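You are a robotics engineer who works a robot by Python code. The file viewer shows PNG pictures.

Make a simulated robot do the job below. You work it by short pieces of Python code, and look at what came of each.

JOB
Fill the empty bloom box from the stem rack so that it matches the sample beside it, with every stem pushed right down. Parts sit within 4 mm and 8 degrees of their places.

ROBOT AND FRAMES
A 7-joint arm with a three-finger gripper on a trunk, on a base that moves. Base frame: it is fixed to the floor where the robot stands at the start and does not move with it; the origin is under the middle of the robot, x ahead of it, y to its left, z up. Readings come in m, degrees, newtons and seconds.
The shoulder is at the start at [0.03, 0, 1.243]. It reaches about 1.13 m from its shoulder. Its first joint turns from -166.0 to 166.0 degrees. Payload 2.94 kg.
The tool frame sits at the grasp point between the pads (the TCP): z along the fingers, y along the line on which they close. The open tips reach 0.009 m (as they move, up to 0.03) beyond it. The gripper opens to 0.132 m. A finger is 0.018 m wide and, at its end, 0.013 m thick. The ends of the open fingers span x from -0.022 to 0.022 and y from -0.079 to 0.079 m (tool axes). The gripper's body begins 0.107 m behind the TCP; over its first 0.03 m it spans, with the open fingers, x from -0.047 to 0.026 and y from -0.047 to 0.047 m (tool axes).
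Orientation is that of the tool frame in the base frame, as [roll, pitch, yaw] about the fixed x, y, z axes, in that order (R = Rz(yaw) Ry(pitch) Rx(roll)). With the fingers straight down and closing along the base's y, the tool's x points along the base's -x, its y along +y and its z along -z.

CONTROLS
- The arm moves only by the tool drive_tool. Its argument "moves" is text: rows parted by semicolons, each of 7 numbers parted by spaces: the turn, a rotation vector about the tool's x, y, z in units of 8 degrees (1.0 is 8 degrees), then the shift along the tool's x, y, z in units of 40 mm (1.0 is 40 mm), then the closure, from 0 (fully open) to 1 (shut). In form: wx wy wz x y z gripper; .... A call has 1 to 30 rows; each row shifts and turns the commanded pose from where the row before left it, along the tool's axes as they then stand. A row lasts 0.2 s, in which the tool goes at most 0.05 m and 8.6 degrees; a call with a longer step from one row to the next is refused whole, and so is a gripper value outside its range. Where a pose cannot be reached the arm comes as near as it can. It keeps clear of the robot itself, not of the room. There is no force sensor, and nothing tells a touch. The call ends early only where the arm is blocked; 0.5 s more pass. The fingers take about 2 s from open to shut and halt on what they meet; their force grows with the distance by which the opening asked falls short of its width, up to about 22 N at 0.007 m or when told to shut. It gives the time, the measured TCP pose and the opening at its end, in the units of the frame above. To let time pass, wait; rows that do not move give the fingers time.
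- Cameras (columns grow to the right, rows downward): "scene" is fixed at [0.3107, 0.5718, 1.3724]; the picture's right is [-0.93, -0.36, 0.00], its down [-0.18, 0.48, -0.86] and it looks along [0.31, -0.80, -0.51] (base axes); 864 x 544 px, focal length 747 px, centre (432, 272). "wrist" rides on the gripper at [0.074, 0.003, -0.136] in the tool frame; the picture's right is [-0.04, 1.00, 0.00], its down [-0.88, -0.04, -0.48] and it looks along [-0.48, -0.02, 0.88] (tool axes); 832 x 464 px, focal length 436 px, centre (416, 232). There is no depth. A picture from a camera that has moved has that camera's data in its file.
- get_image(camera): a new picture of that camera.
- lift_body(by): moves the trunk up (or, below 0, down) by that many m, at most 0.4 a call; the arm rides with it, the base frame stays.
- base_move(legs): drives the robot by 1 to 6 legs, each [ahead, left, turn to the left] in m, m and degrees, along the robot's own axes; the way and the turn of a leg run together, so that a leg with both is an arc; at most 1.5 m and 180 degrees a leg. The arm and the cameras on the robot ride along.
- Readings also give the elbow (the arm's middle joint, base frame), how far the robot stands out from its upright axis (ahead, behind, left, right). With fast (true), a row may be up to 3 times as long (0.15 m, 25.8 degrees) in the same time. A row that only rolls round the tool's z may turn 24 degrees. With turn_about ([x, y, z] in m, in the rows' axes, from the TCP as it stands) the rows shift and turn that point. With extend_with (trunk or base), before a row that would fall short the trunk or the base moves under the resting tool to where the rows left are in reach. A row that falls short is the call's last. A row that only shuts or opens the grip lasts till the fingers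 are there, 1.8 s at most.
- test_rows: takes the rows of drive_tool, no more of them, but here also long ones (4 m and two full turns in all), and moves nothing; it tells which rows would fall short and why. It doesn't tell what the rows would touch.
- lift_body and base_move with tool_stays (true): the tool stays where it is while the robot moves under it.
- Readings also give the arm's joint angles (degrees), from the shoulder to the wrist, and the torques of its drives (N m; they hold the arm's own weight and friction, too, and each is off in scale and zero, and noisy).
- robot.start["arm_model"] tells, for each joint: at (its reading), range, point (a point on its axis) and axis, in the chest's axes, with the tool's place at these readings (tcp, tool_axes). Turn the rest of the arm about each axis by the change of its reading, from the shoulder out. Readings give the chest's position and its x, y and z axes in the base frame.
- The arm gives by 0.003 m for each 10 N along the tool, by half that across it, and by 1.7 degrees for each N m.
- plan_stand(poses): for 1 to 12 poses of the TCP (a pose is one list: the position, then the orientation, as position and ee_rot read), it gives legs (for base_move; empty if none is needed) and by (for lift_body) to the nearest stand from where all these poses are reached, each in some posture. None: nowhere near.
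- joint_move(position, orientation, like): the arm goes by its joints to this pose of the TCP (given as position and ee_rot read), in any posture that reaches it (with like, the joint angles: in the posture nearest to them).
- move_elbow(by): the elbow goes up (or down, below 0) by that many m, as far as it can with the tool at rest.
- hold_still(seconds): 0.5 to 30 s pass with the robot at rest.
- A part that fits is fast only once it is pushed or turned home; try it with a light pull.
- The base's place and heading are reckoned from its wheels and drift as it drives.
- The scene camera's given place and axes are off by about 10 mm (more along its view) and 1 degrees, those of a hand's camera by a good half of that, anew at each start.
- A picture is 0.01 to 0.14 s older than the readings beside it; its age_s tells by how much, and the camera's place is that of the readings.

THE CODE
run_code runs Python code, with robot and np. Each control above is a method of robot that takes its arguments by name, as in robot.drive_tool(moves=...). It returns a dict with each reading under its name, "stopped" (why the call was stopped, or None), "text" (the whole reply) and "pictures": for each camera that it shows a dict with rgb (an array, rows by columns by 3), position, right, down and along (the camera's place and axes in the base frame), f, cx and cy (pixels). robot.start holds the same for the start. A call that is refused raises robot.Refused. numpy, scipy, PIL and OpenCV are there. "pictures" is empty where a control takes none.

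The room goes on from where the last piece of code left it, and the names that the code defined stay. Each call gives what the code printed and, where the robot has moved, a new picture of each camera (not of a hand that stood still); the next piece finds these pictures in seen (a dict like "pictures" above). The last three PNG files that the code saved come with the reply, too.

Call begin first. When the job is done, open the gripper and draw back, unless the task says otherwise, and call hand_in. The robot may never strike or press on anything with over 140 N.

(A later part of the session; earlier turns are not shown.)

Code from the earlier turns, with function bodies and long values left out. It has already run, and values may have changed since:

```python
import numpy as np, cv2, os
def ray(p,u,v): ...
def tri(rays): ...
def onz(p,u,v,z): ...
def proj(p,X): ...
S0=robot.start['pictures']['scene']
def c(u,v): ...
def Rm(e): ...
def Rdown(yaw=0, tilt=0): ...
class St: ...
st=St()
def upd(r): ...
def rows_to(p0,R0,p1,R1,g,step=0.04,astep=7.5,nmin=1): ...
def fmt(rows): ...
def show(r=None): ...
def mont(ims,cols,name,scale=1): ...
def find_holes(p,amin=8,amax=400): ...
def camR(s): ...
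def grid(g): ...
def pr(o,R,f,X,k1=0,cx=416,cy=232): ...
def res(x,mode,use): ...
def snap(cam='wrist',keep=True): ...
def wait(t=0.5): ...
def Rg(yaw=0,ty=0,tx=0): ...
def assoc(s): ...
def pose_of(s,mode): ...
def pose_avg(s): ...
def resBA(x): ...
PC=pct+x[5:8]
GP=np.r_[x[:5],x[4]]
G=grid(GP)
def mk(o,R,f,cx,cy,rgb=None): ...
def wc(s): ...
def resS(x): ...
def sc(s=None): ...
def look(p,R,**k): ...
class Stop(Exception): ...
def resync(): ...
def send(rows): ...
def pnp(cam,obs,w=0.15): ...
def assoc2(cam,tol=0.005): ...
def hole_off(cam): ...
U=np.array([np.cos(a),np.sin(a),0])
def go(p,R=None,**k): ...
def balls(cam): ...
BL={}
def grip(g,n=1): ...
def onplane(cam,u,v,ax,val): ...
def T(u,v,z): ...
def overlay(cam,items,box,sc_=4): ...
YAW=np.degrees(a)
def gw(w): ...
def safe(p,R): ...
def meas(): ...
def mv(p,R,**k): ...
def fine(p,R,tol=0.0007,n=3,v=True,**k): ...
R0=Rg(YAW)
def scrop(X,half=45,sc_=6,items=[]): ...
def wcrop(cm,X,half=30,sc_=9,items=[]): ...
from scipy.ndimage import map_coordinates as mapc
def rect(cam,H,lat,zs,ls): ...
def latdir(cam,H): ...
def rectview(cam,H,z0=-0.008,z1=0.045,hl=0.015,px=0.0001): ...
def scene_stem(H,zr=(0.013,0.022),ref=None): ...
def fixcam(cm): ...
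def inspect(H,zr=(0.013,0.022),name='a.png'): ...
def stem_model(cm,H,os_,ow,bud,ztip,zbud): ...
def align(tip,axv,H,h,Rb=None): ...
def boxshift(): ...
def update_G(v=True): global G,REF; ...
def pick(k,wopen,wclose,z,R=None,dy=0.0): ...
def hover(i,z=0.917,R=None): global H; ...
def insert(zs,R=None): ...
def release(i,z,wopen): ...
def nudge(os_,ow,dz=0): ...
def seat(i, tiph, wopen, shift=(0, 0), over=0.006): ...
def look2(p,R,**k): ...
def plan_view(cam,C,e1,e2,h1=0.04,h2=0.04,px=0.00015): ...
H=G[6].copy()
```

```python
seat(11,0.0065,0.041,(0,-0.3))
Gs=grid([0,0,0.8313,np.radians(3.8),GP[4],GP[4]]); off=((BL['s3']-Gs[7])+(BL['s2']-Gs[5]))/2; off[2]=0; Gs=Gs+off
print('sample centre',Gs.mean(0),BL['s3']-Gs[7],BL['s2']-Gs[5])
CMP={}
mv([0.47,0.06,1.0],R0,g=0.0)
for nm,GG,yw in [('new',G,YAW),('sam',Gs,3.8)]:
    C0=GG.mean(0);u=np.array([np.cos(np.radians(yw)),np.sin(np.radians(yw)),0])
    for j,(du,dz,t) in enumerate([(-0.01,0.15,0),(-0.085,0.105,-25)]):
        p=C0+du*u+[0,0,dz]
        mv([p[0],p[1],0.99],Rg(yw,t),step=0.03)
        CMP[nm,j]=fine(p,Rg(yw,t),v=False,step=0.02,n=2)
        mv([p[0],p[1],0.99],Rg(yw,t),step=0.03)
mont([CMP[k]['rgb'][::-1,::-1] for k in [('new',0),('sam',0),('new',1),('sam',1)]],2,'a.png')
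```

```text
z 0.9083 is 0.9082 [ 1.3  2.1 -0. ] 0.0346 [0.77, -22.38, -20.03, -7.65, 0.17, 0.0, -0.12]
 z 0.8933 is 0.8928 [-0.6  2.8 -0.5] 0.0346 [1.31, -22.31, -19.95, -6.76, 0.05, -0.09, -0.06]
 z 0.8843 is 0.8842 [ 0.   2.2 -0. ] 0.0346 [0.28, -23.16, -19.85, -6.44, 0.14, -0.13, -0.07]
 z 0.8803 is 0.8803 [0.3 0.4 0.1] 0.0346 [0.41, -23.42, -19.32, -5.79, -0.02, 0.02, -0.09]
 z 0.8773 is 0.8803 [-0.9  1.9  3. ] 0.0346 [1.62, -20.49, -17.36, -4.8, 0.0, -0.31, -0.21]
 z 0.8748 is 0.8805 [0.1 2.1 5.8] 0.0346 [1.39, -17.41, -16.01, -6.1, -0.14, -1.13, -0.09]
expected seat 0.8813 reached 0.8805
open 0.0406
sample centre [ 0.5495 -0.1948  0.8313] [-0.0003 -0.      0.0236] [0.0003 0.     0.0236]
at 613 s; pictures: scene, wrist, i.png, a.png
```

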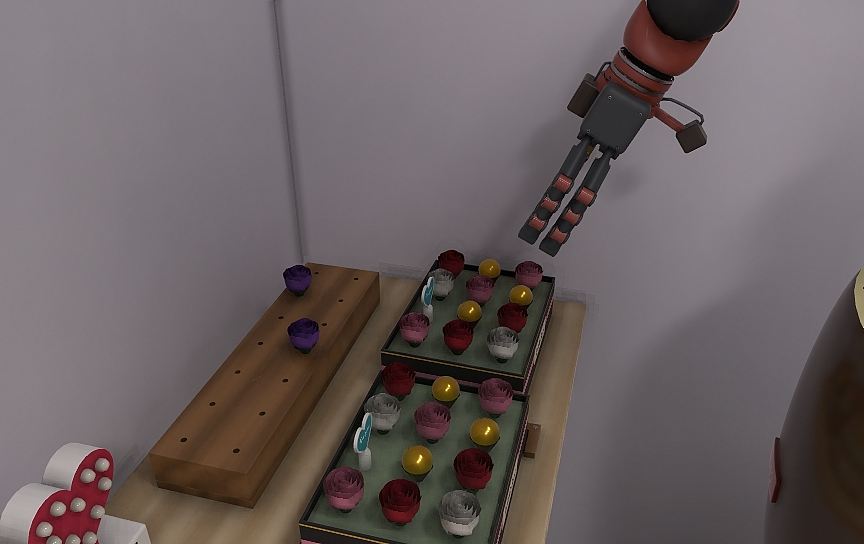

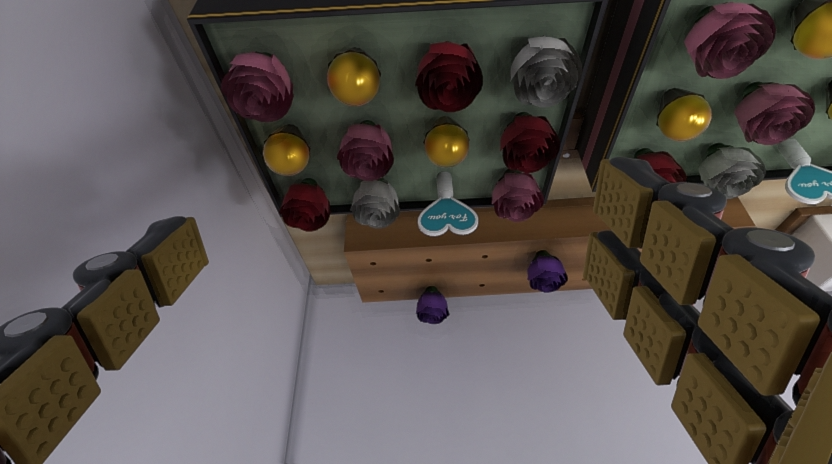

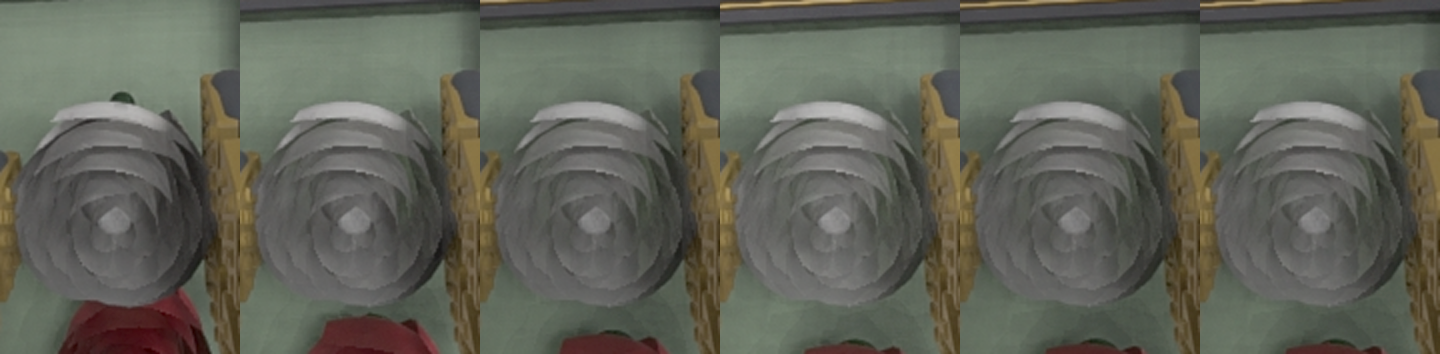

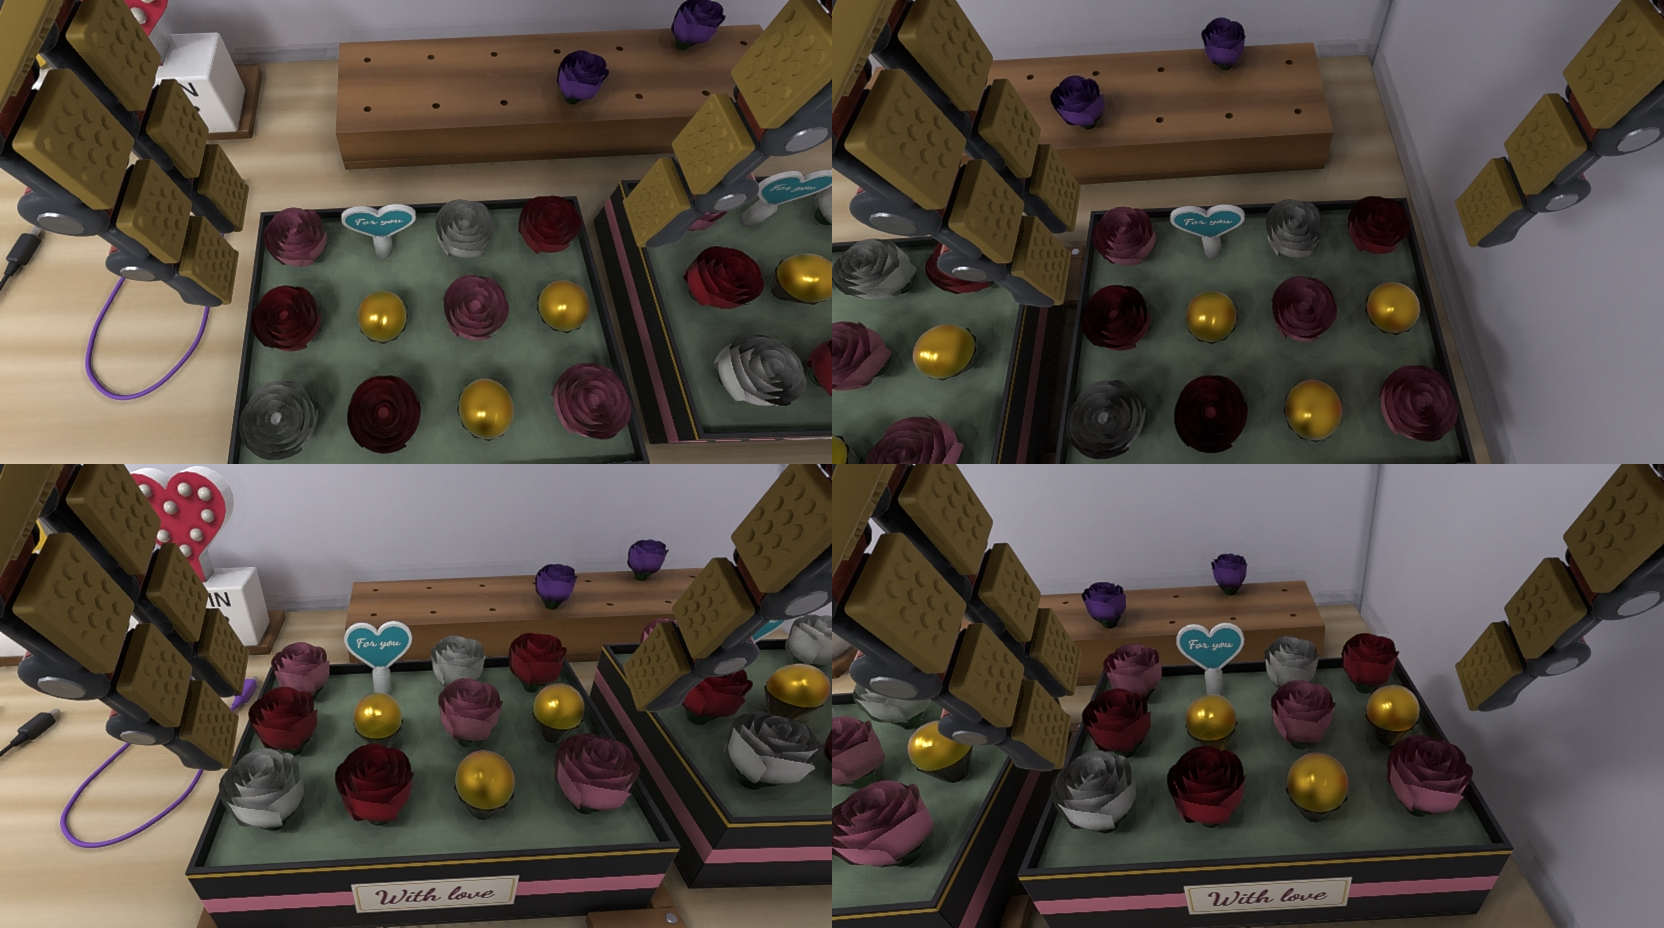

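```python
def br(im): return (255*(im/255.)**0.65).astype(np.uint8)
for j,name in [(0,'a.png'),(1,'b.png')]:
    ims=[]
    for nm in ['new','sam']:
        im=CMP[nm,j]['rgb'][::-1,::-1]
        cr=im[185:464,215:660] if j==0 else im[145:420,180:690]
        ims.append(br(cv2.resize(cr,None,fx=3,fy=3,interpolation=cv2.INTER_CUBIC)))
    mont(ims,1,name)
for nm,GG in [('new',G),('sam',Gs)]:
    for i in [1,5,7]:
        rs=[]
        for cmm in [CMP[nm,0],CMP[nm,1],sc(snap('scene',False))]:
            for n,th,e,ce in balls(cmm):
                if np.linalg.norm(ce-proj(cmm,GG[i]+[0,0,0.024]))<12: rs.append((cmm['position'],n))
        if len(rs)>1: print(nm,i,len(rs),((tri(rs)[0]-GG[i])*1000).round(1))
```

```text
new 1 3 [ 0.1  1.4 24.2]
new 5 2 [ 0.5  0.9 24.4]
new 7 3 [ 0.1  0.7 23.7]
sam 1 2 [-1.1  2.3 25.3]
sam 7 2 [-0.7  0.6 24.3]
at 613 s; pictures: a.png, b.png
```

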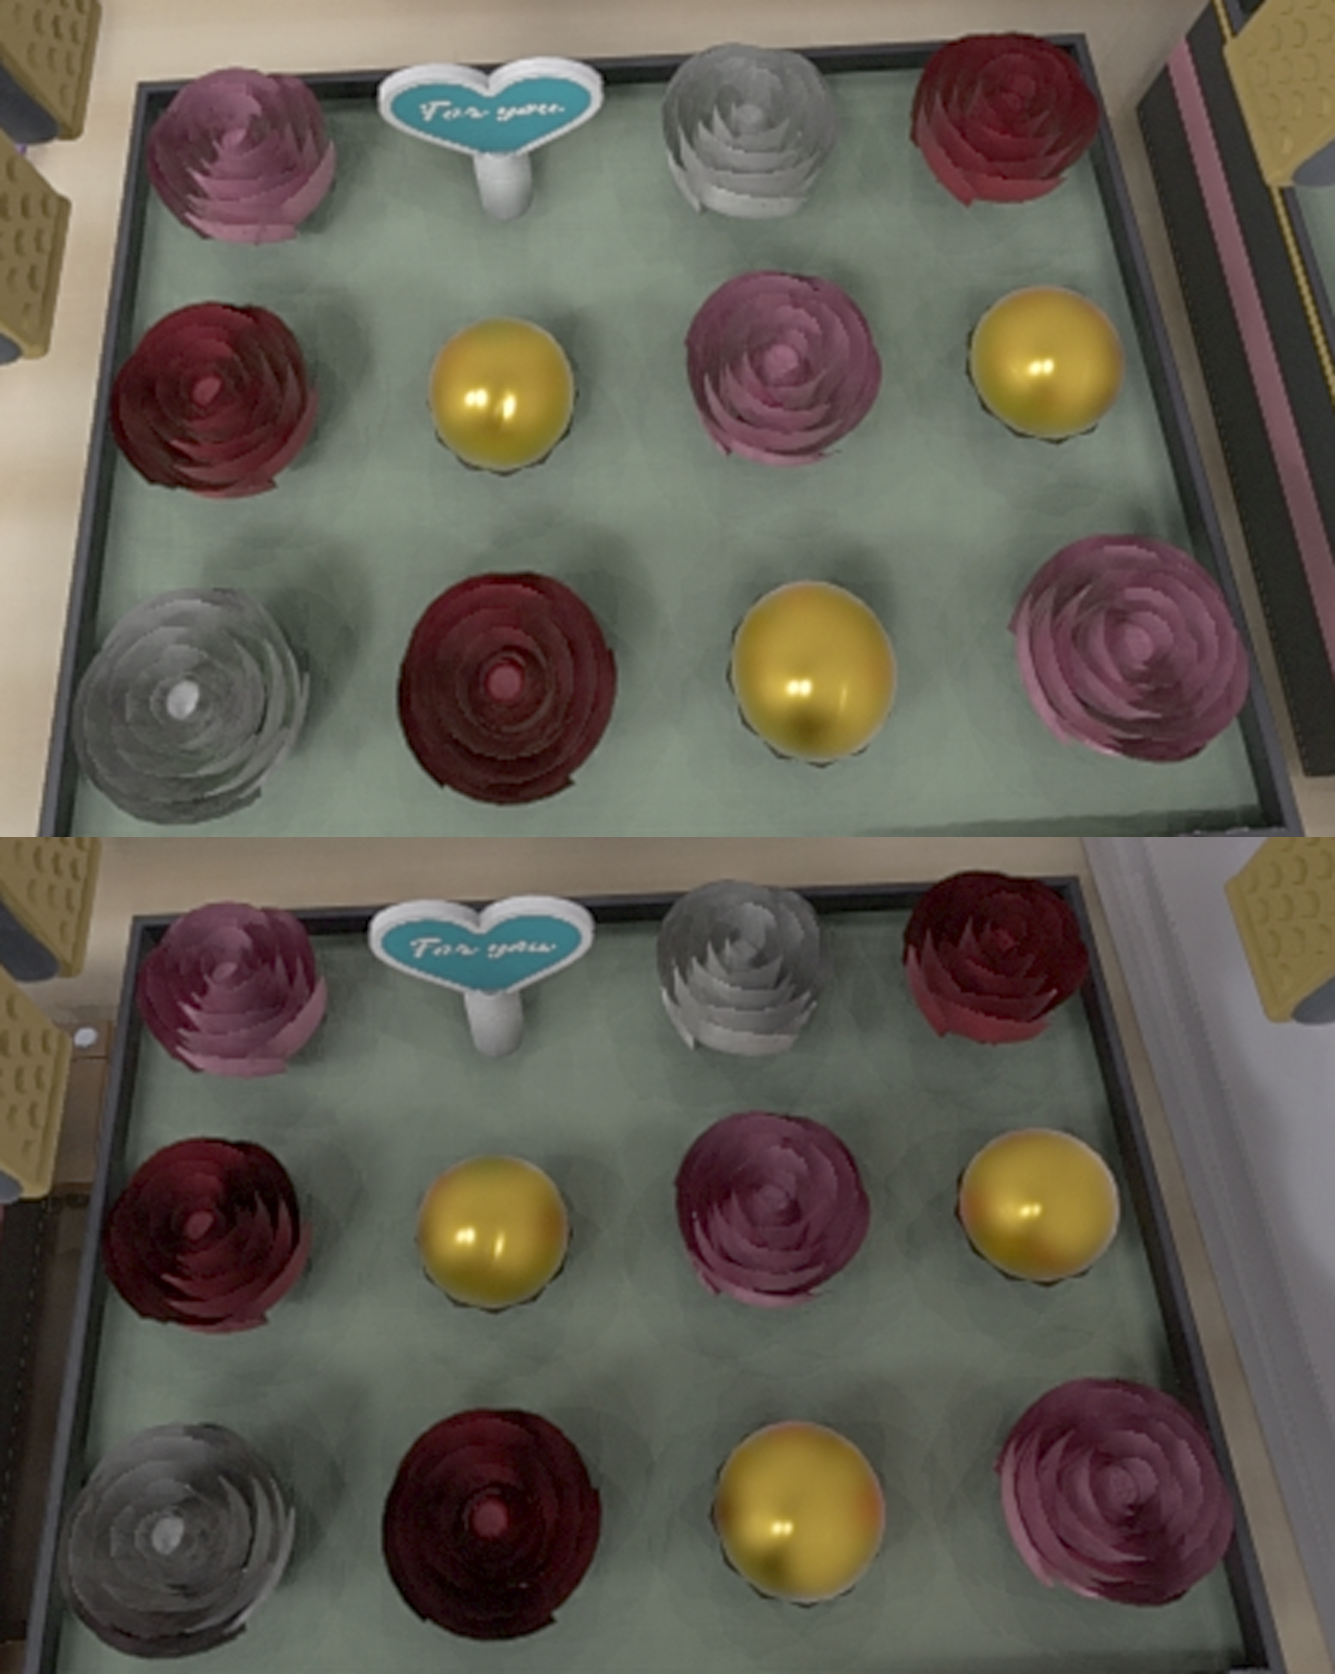

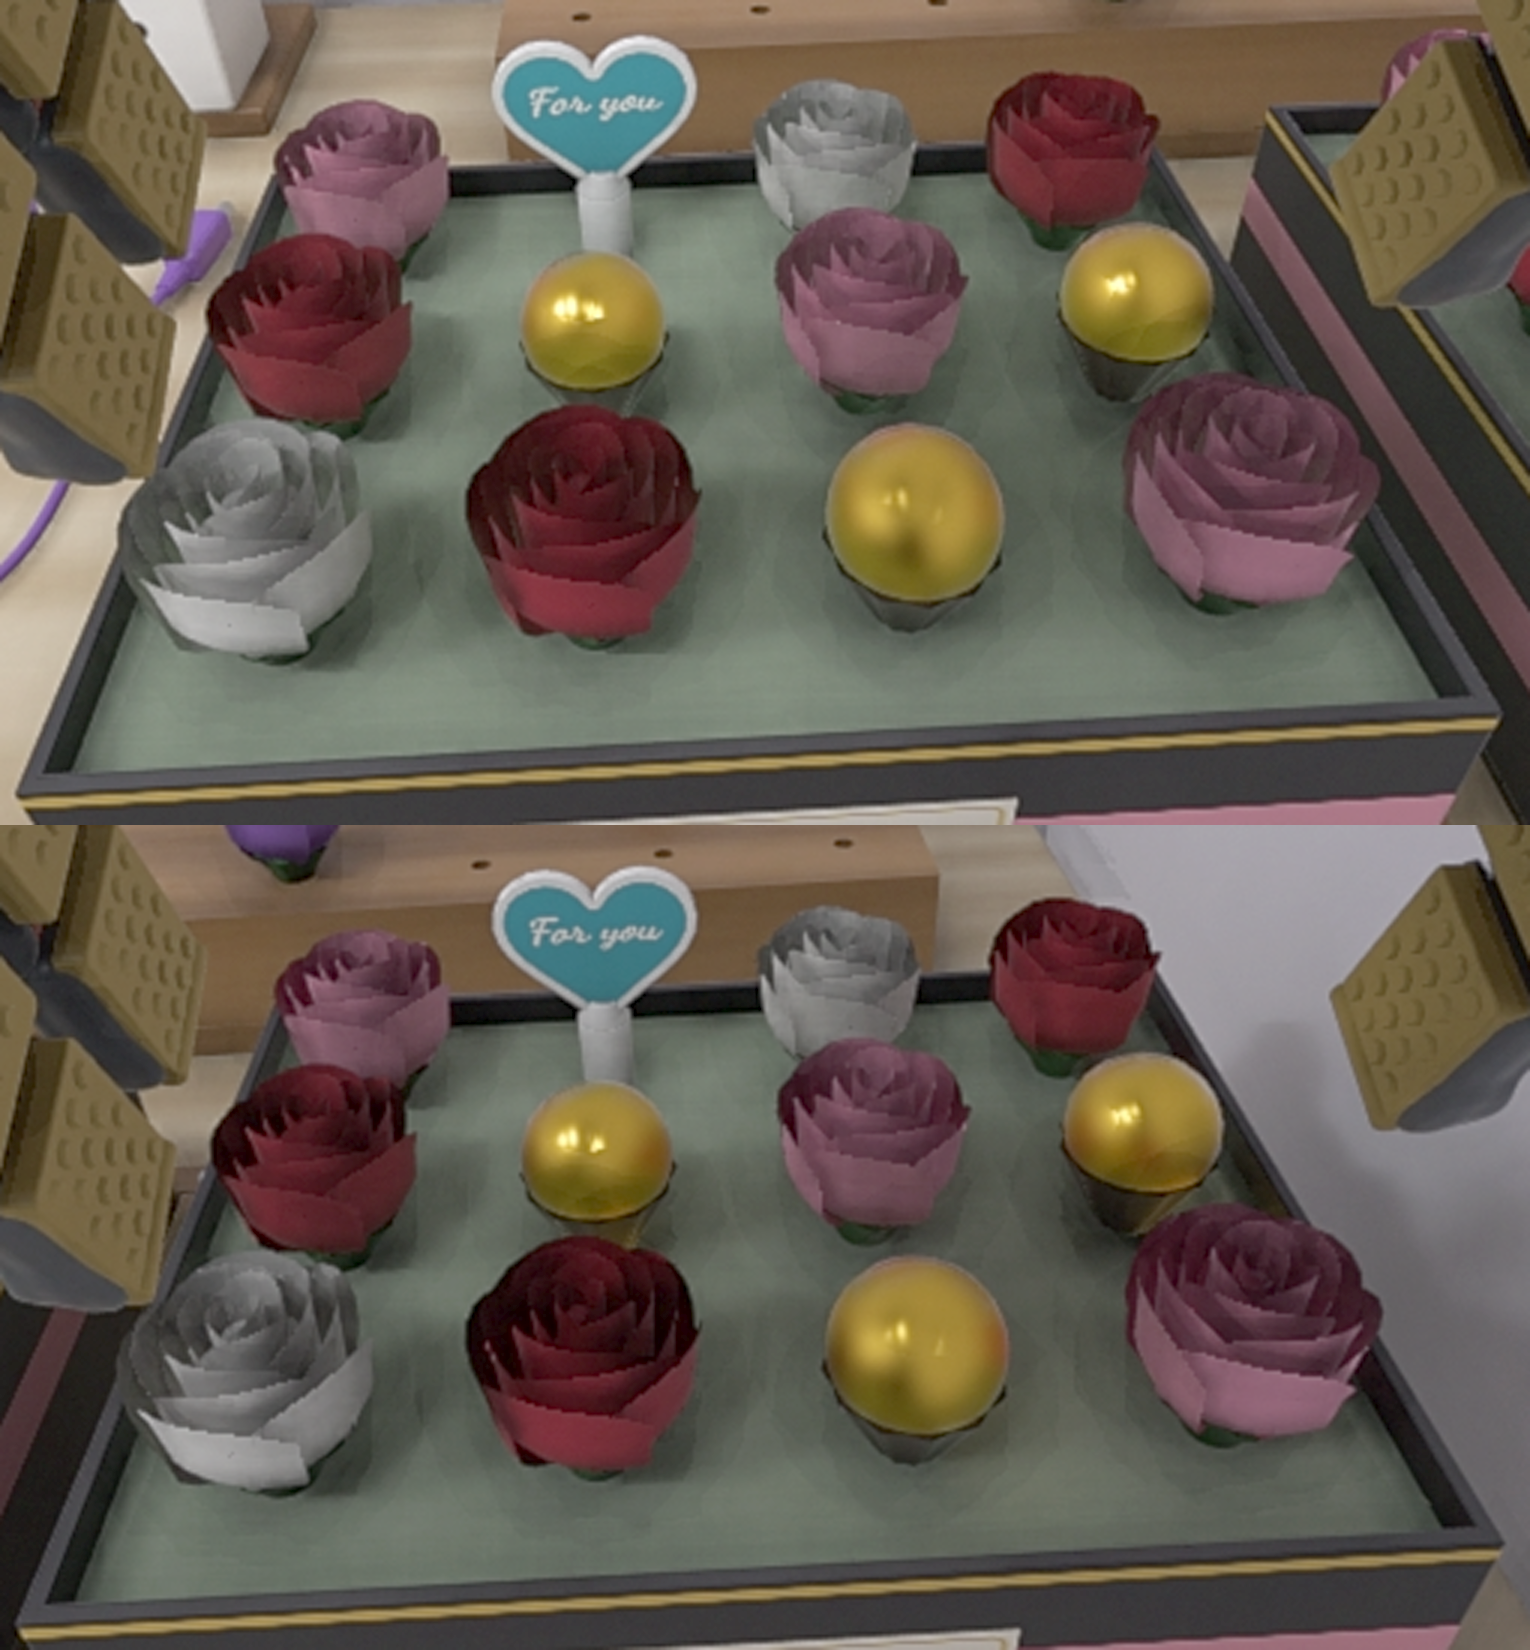

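```python
def topview(X,yw=YAW,h=0.225):
    R=Rg(yw,18); p=X+[0,0,h+0.03]-R@PC
    mv([p[0],p[1],max(p[2],0.98)],R,step=0.03,g=0.0); mv(p,R,step=0.02); wait(); return meas(),p
def polar(cam,X,yw):
    u=np.array([np.cos(np.radians(yw)),np.sin(np.radians(yw)),0]);v=np.cross([0,0,1],u)
    return plan_view_raw(cam,X+[0,0,0.033],-v,-u)
def plan_view_raw(cam,C,e1,e2,h=0.025,px=0.0002):
    a1=np.arange(-h,h,px);P=C+a1[:,None,None]*e2+a1[None,:,None]*e1
    r=P-cam['position'];z=r@cam['along'];u=cam['cx']+cam['f']*(r@cam['right'])/z-0.5;v=cam['cy']+cam['f']*(r@cam['down'])/z-0.5
    return np.clip(np.stack([mapc(cam['rgb'][...,c].astype(float),[v,u],order=3,mode='nearest') for c in range(3)],-1),0,255)
mv([0.48,-0.10,1.0],R0,step=0.03)
TV={}
for nm,X_,yw in [('s10',Gs[10],3.8),('s8',Gs[8],3.8),('n8',G[8],YAW),('n10',G[10],YAW),('n0',G[0],YAW)]:
    cmm,p=topview(X_,yw); TV[nm]=polar(cmm,X_,yw)
def feat(im):
    g=np.log(im[...,0]+5); return (cv2.GaussianBlur(g,(0,0),1.5)-cv2.GaussianBlur(g,(0,0),7)).astype(np.float32)
def twist(A,B):
    a_=feat(A);b_=feat(B);out=[]
    for ang in np.arange(-40,40.1,1):
        br_=cv2.warpAffine(b_,cv2.getRotationMatrix2D((125,125),ang,1),(250,250))
        out.append((cv2.matchTemplate(a_,br_[25:225,25:225],cv2.TM_CCOEFF_NORMED).max(),ang))
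    return max(out)
for k in TV: print(k,'turn of sample that matches',twist(TV[k],TV['s10']),twist(TV[k],TV['s8']))
mont([cv2.resize((255*(TV[k]/255)**0.5).astype(np.uint8),None,fx=1.5,fy=1.5) for k in TV],5,'a.png')
```

```text
s10 turn of sample that matches (np.float32(1.0), np.float64(0.0)) (np.float32(0.89039296), np.float64(0.0))
s8 turn of sample that matches (np.float32(0.8912859), np.float64(0.0)) (np.float32(1.0), np.float64(0.0))
n8 turn of sample that matches (np.float32(0.86700845), np.float64(1.0)) (np.float32(0.90819937), np.float64(2.0))
n10 turn of sample that matches (np.float32(0.8838354), np.float64(1.0)) (np.float32(0.88689506), np.float64(1.0))
n0 turn of sample that matches (np.float32(0.8285717), np.float64(13.0)) (np.float32(0.85337406), np.float64(13.0))
at 632 s; pictures: scene, wrist, a.png
```

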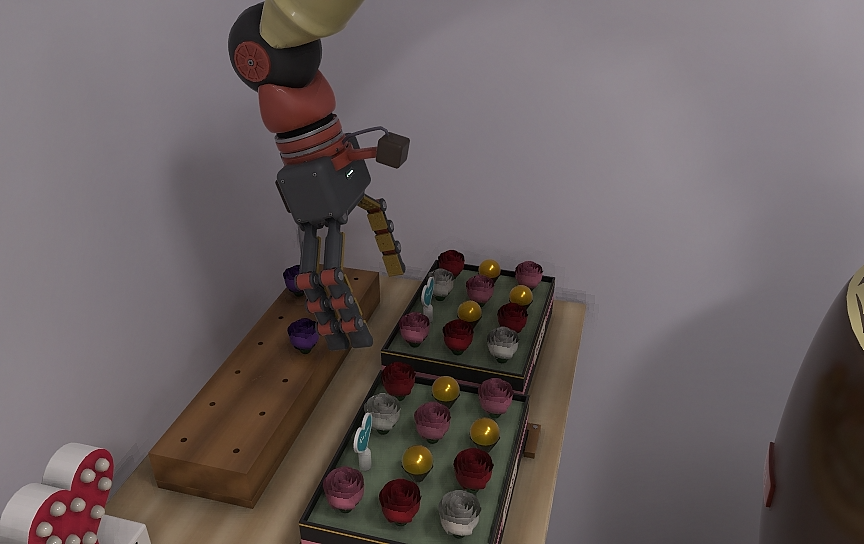

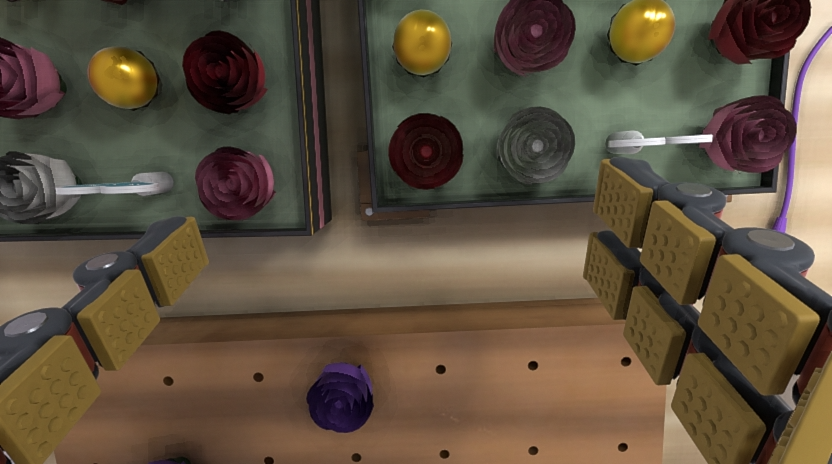

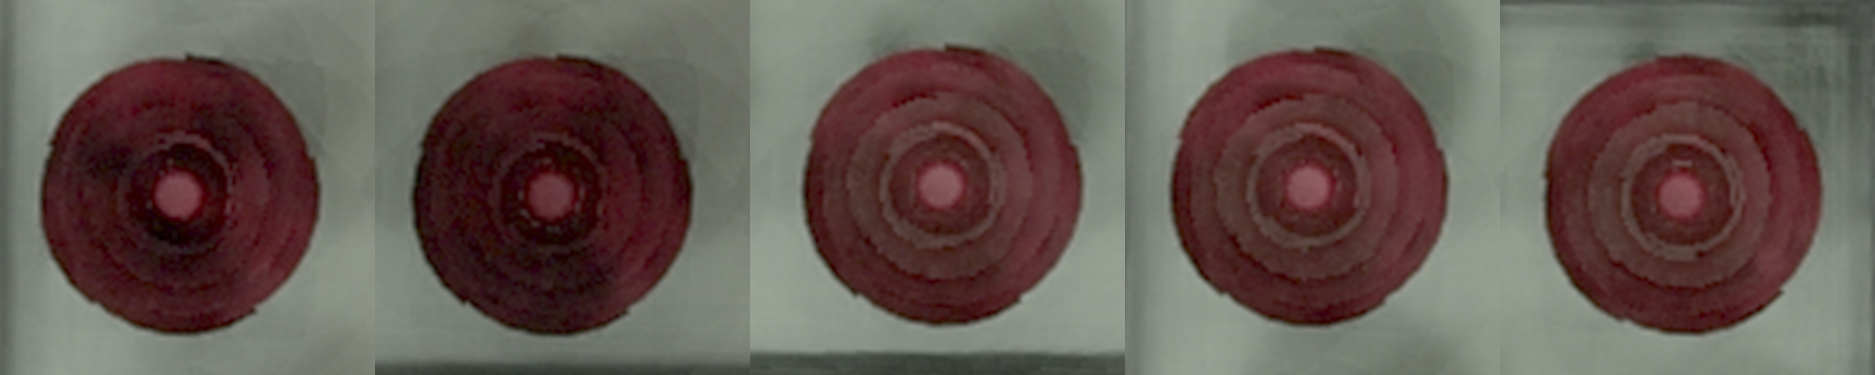

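```python
X=G[0]+[-0.0004,0,0]
Ra=Rg(YAW-90+6.5);Rb=Rg(YAW-90-6.5)
mv([X[0],X[1],0.99],R0,g=gw(0.044),step=0.02); mv([X[0],X[1],0.99],Ra)
mv([X[0],X[1],0.925],Ra,step=0.015)
cm=fine([X[0],X[1],0.912],Ra,step=0.008)
mont([overlay(cm,[(X+[0,0,0.03],0.0185,(0,255,255)),(X+[0,0,0.035],0,(0,255,0))],(280,90,520,290),3),scrop(X+[0,0,0.03],50,6)],2,'a.png')
```

```text
fine 0 [ 1.5 -2.6  1. ] [ 0.11 -0.44 -0.12]
  fine 1 [ 0.8 -0.4  0.3] [-0.14  0.11 -0.14]
  fine 2 [ 0.  -0.3 -0.2] [-0.16  0.15 -0.14]
at 641 s; pictures: scene, wrist, a.png
```

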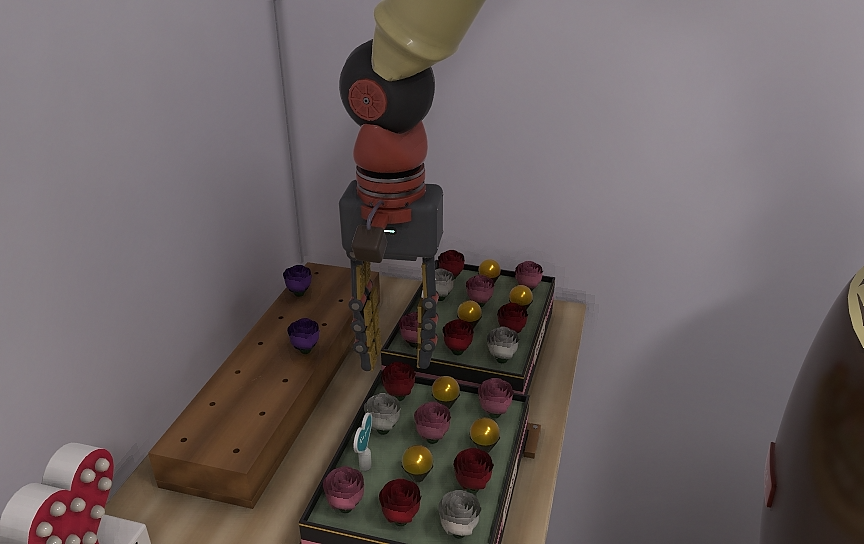

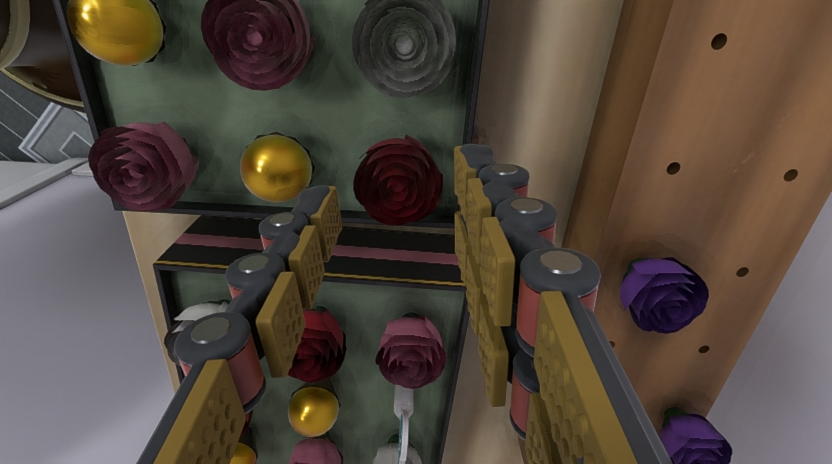

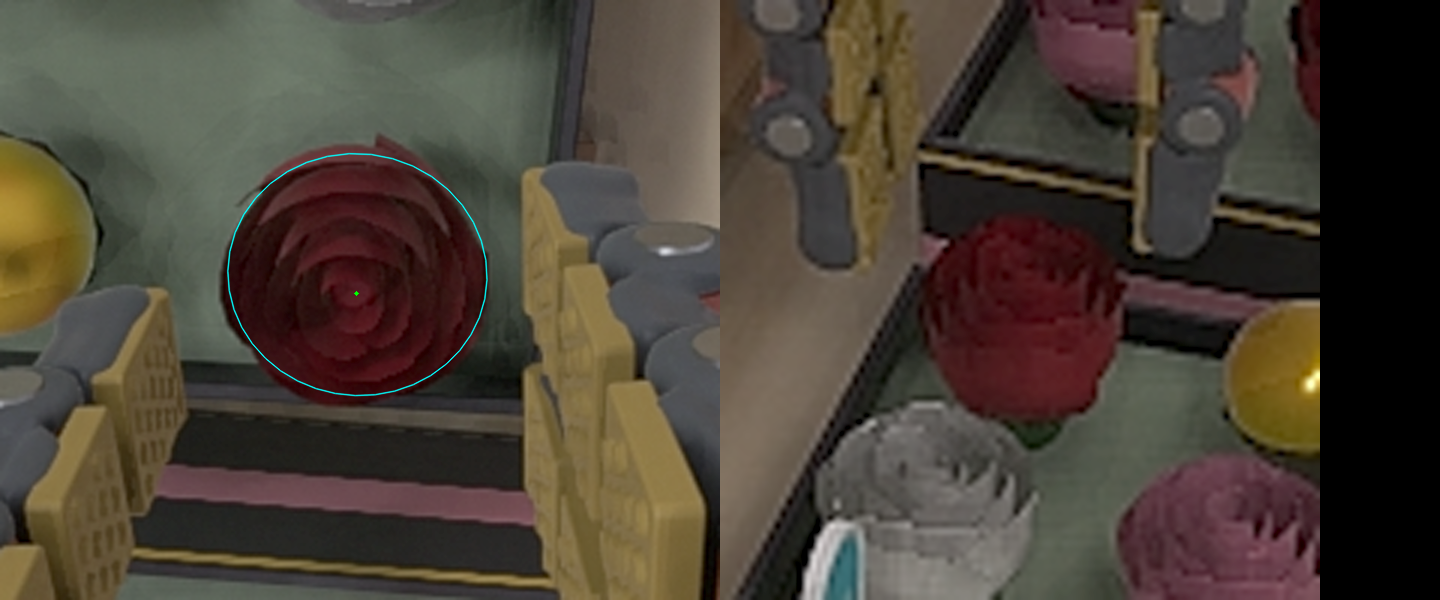

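```python
cm=fine([X[0],X[1],0.879],Ra,step=0.006,tol=0.0009,n=2)
ims=[overlay(cm,[],(310,110,490,287),2)]
print(grip(gw(0.029)),st.last['joint torques']); ims.append(overlay(meas(),[],(310,110,490,287),2))
mv([X[0],X[1],0.879],Rb,astep=2); wait(); cm=meas(); print(cm['t'],st.last['width'],st.last['joint torques']); ims.append(overlay(cm,[],(310,110,490,287),2))
mv([X[0],X[1],0.8735],Rb,step=0.002); wait(); cm=meas(); print(cm['t'],st.last['width'],st.last['joint torques']); ims.append(overlay(cm,[],(310,110,490,287),2))
release(0,0.8775,0.043)
mv(st.wp,R0); grip(0.0)
cmm,p=topview(G[0]); TV['n0b']=polar(cmm,G[0],YAW); print(twist(TV['n0b'],TV['s10']),twist(TV['n0b'],TV['s8']))
ims.append(cv2.resize((255*(TV['n0b']/255)**0.5).astype(np.uint8),None,fx=1.4,fy=1.4))
mont(ims,5,'a.png')
```

```text
fine 0 [-0.2 -1.2 -0.4] [-0.1   0.13 -0.17]
  fine 1 [-0.2  0.7 -0.2] [-0.06 -0.35  0.4 ]
0.0348 [0.75, -28.05, -22.0, -9.13, 0.11, -0.15, -0.06]
[ 0.5769 -0.0129  0.8785] 0.0348 [0.51, -27.14, -20.37, -7.03, -0.15, 0.22, -0.06]
[ 0.5777 -0.012   0.8781] 0.0348 [0.22, -21.26, -17.42, -7.27, 0.17, -0.92, -0.18]
open 0.0428
(np.float32(0.8518733), np.float64(1.0)) (np.float32(0.89668316), np.float64(1.0))
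at 662 s; pictures: scene, wrist, a.png
```

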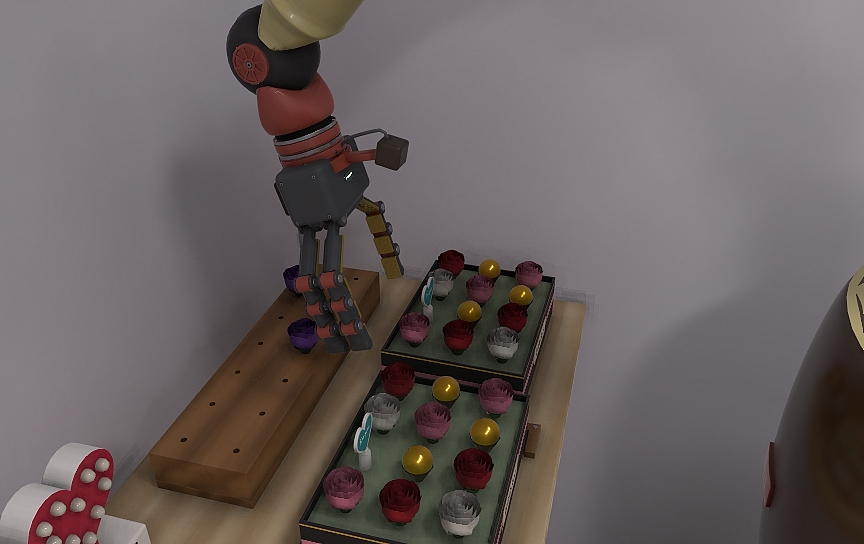

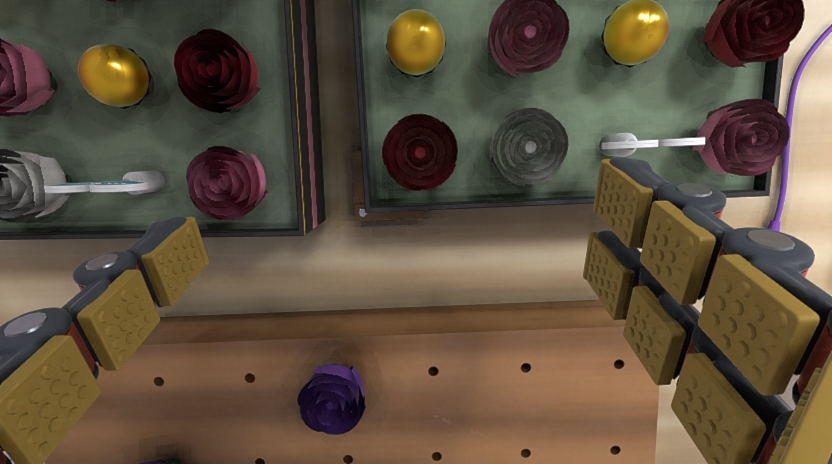

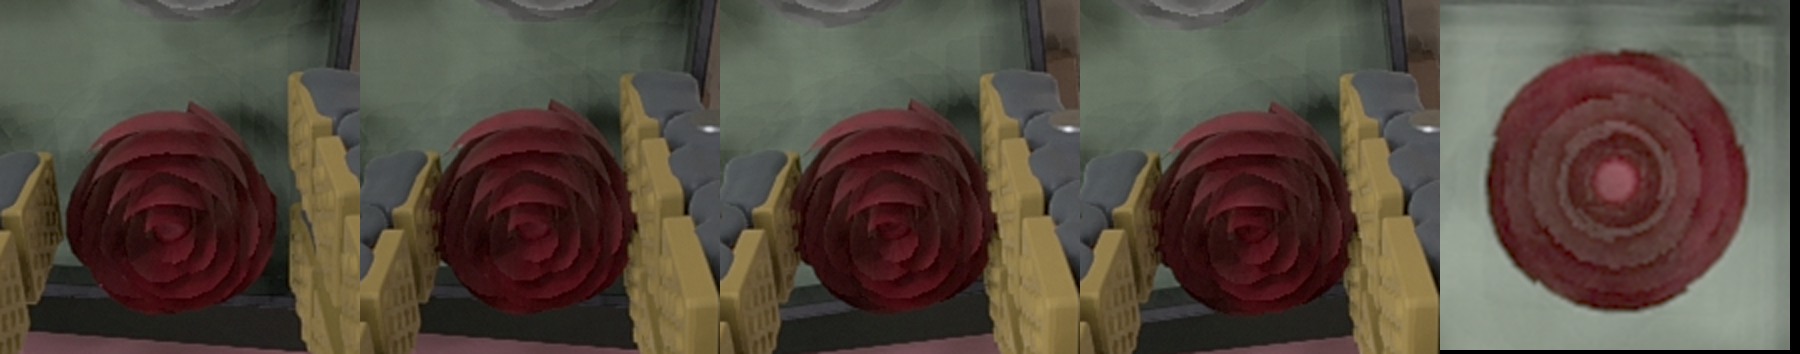

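```python
C0=G.mean(0); p=C0-0.085*U+[0,0,0.105]
mv([0.52,0.03,1.01],R0,step=0.03); mv([p[0],p[1],0.99],Rg(YAW,-25),step=0.03)
fin=fine(p,Rg(YAW,-25),v=False,step=0.02,n=2)
mv([p[0],p[1],1.02],Rg(YAW,-25),step=0.03)
mv([0.36,-0.05,1.08],R0,g=0.0,step=0.03); wait(2); print(st.last['text'])
mont([br(cv2.resize(c_['rgb'][::-1,::-1][145:420,180:690],None,fx=2.5,fy=2.5,interpolation=cv2.INTER_CUBIC)) for c_ in [fin,CMP['sam',1]]],1,'a.png')
s=snap('scene',False); mont([S0['rgb'][220:,:620],s['rgb'][220:,:620]],2,'b.png',1.5)
```

```text
clock: 673.6
position: [0.3589, -0.0472, 1.0782]
ee_rot: [179.8, 0.2, -174.3]
width: 0.1322
joint angles: [8.7, -9.8, 26.7, 129.9, 0.5, 32.9, -14.8]
joint torques: [0.45, -12.27, -15.44, -9.78, 0.13, 0.0, -0.1]
elbow: [0.0945, -0.0099, 1.6722]
trunk travel left (down, up): [-0.313, 0.227]
robot x, y, heading: [-0.0031, 0.0014, 0.1]
stands out: [0.415, 0.27, 0.274, 0.27]
chest position: [0.0036, 0.002, 1.2474]
chest axes: [[1.0, 0.0014, -0.0025], [-0.0014, 1.0, -0.0007], [0.0025, 0.0007, 1.0]]
at 674 s; pictures: scene, wrist, a.png, b.png
```

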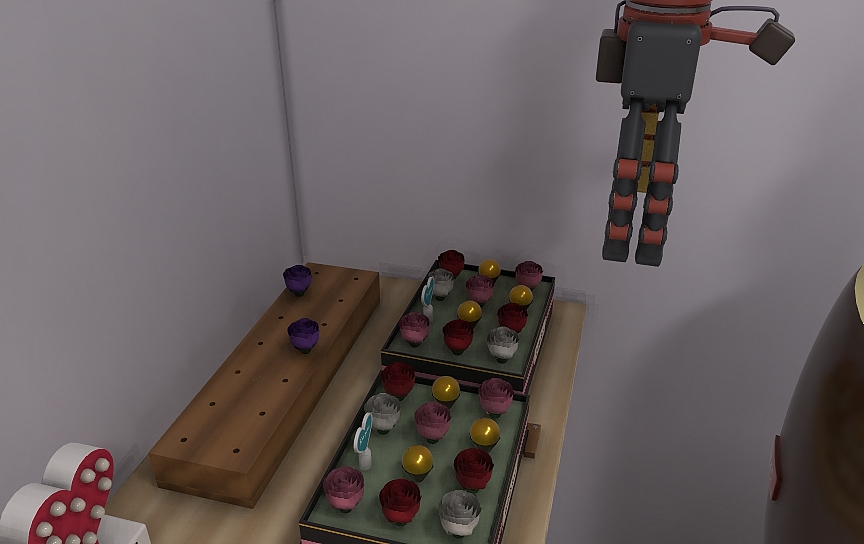

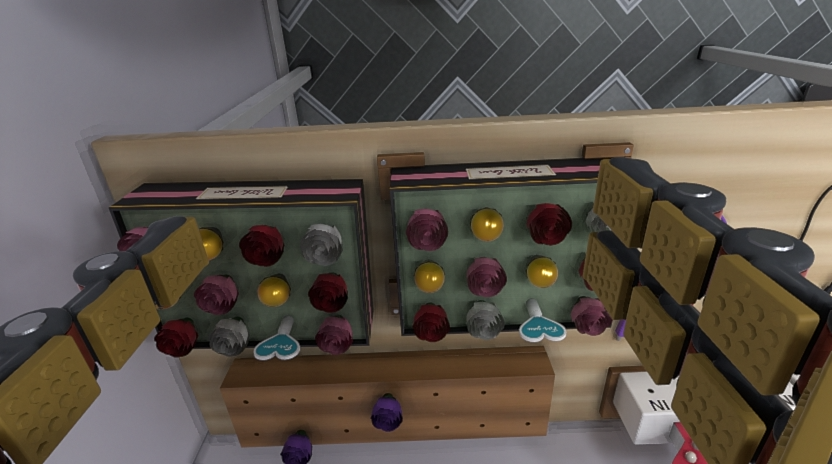

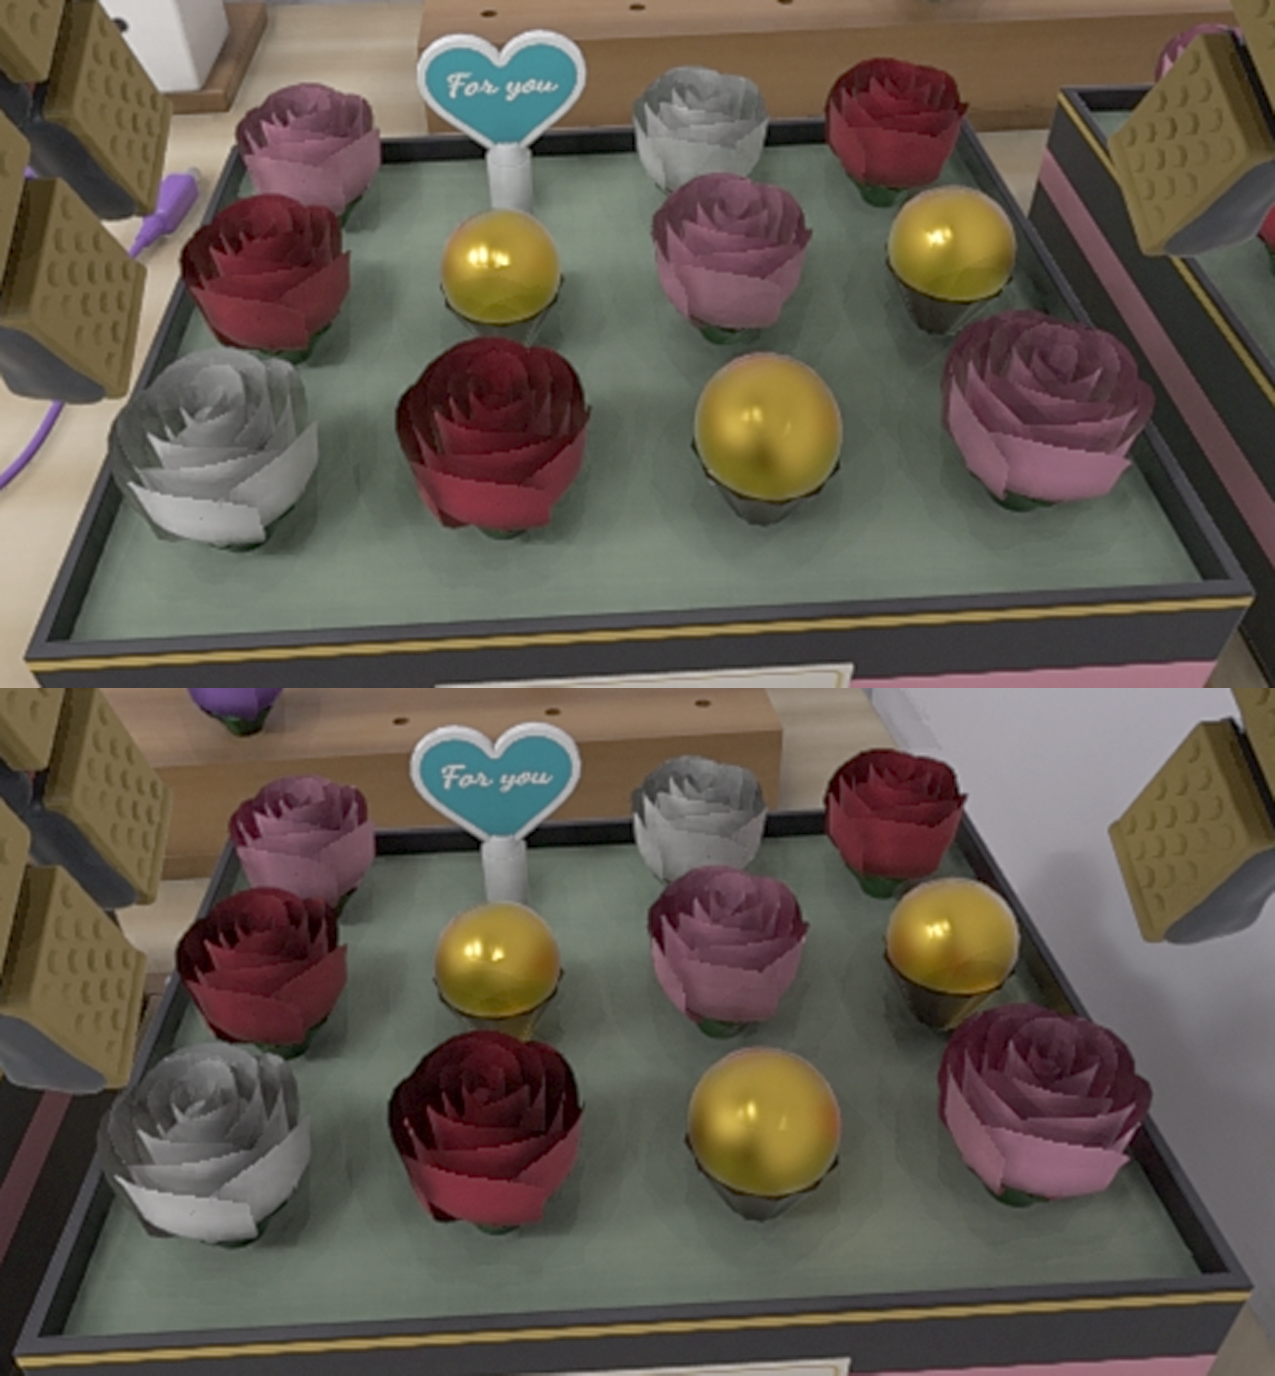

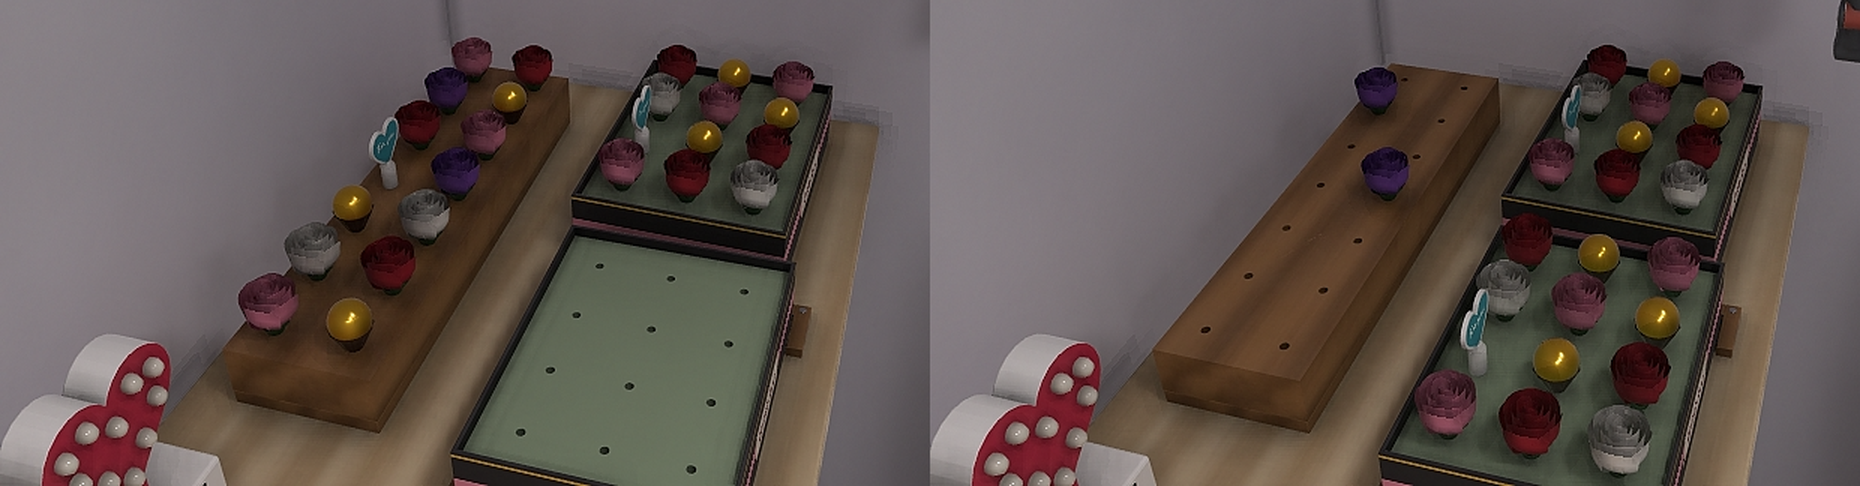

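Request:
hand_in()

```text
Handed in.
```

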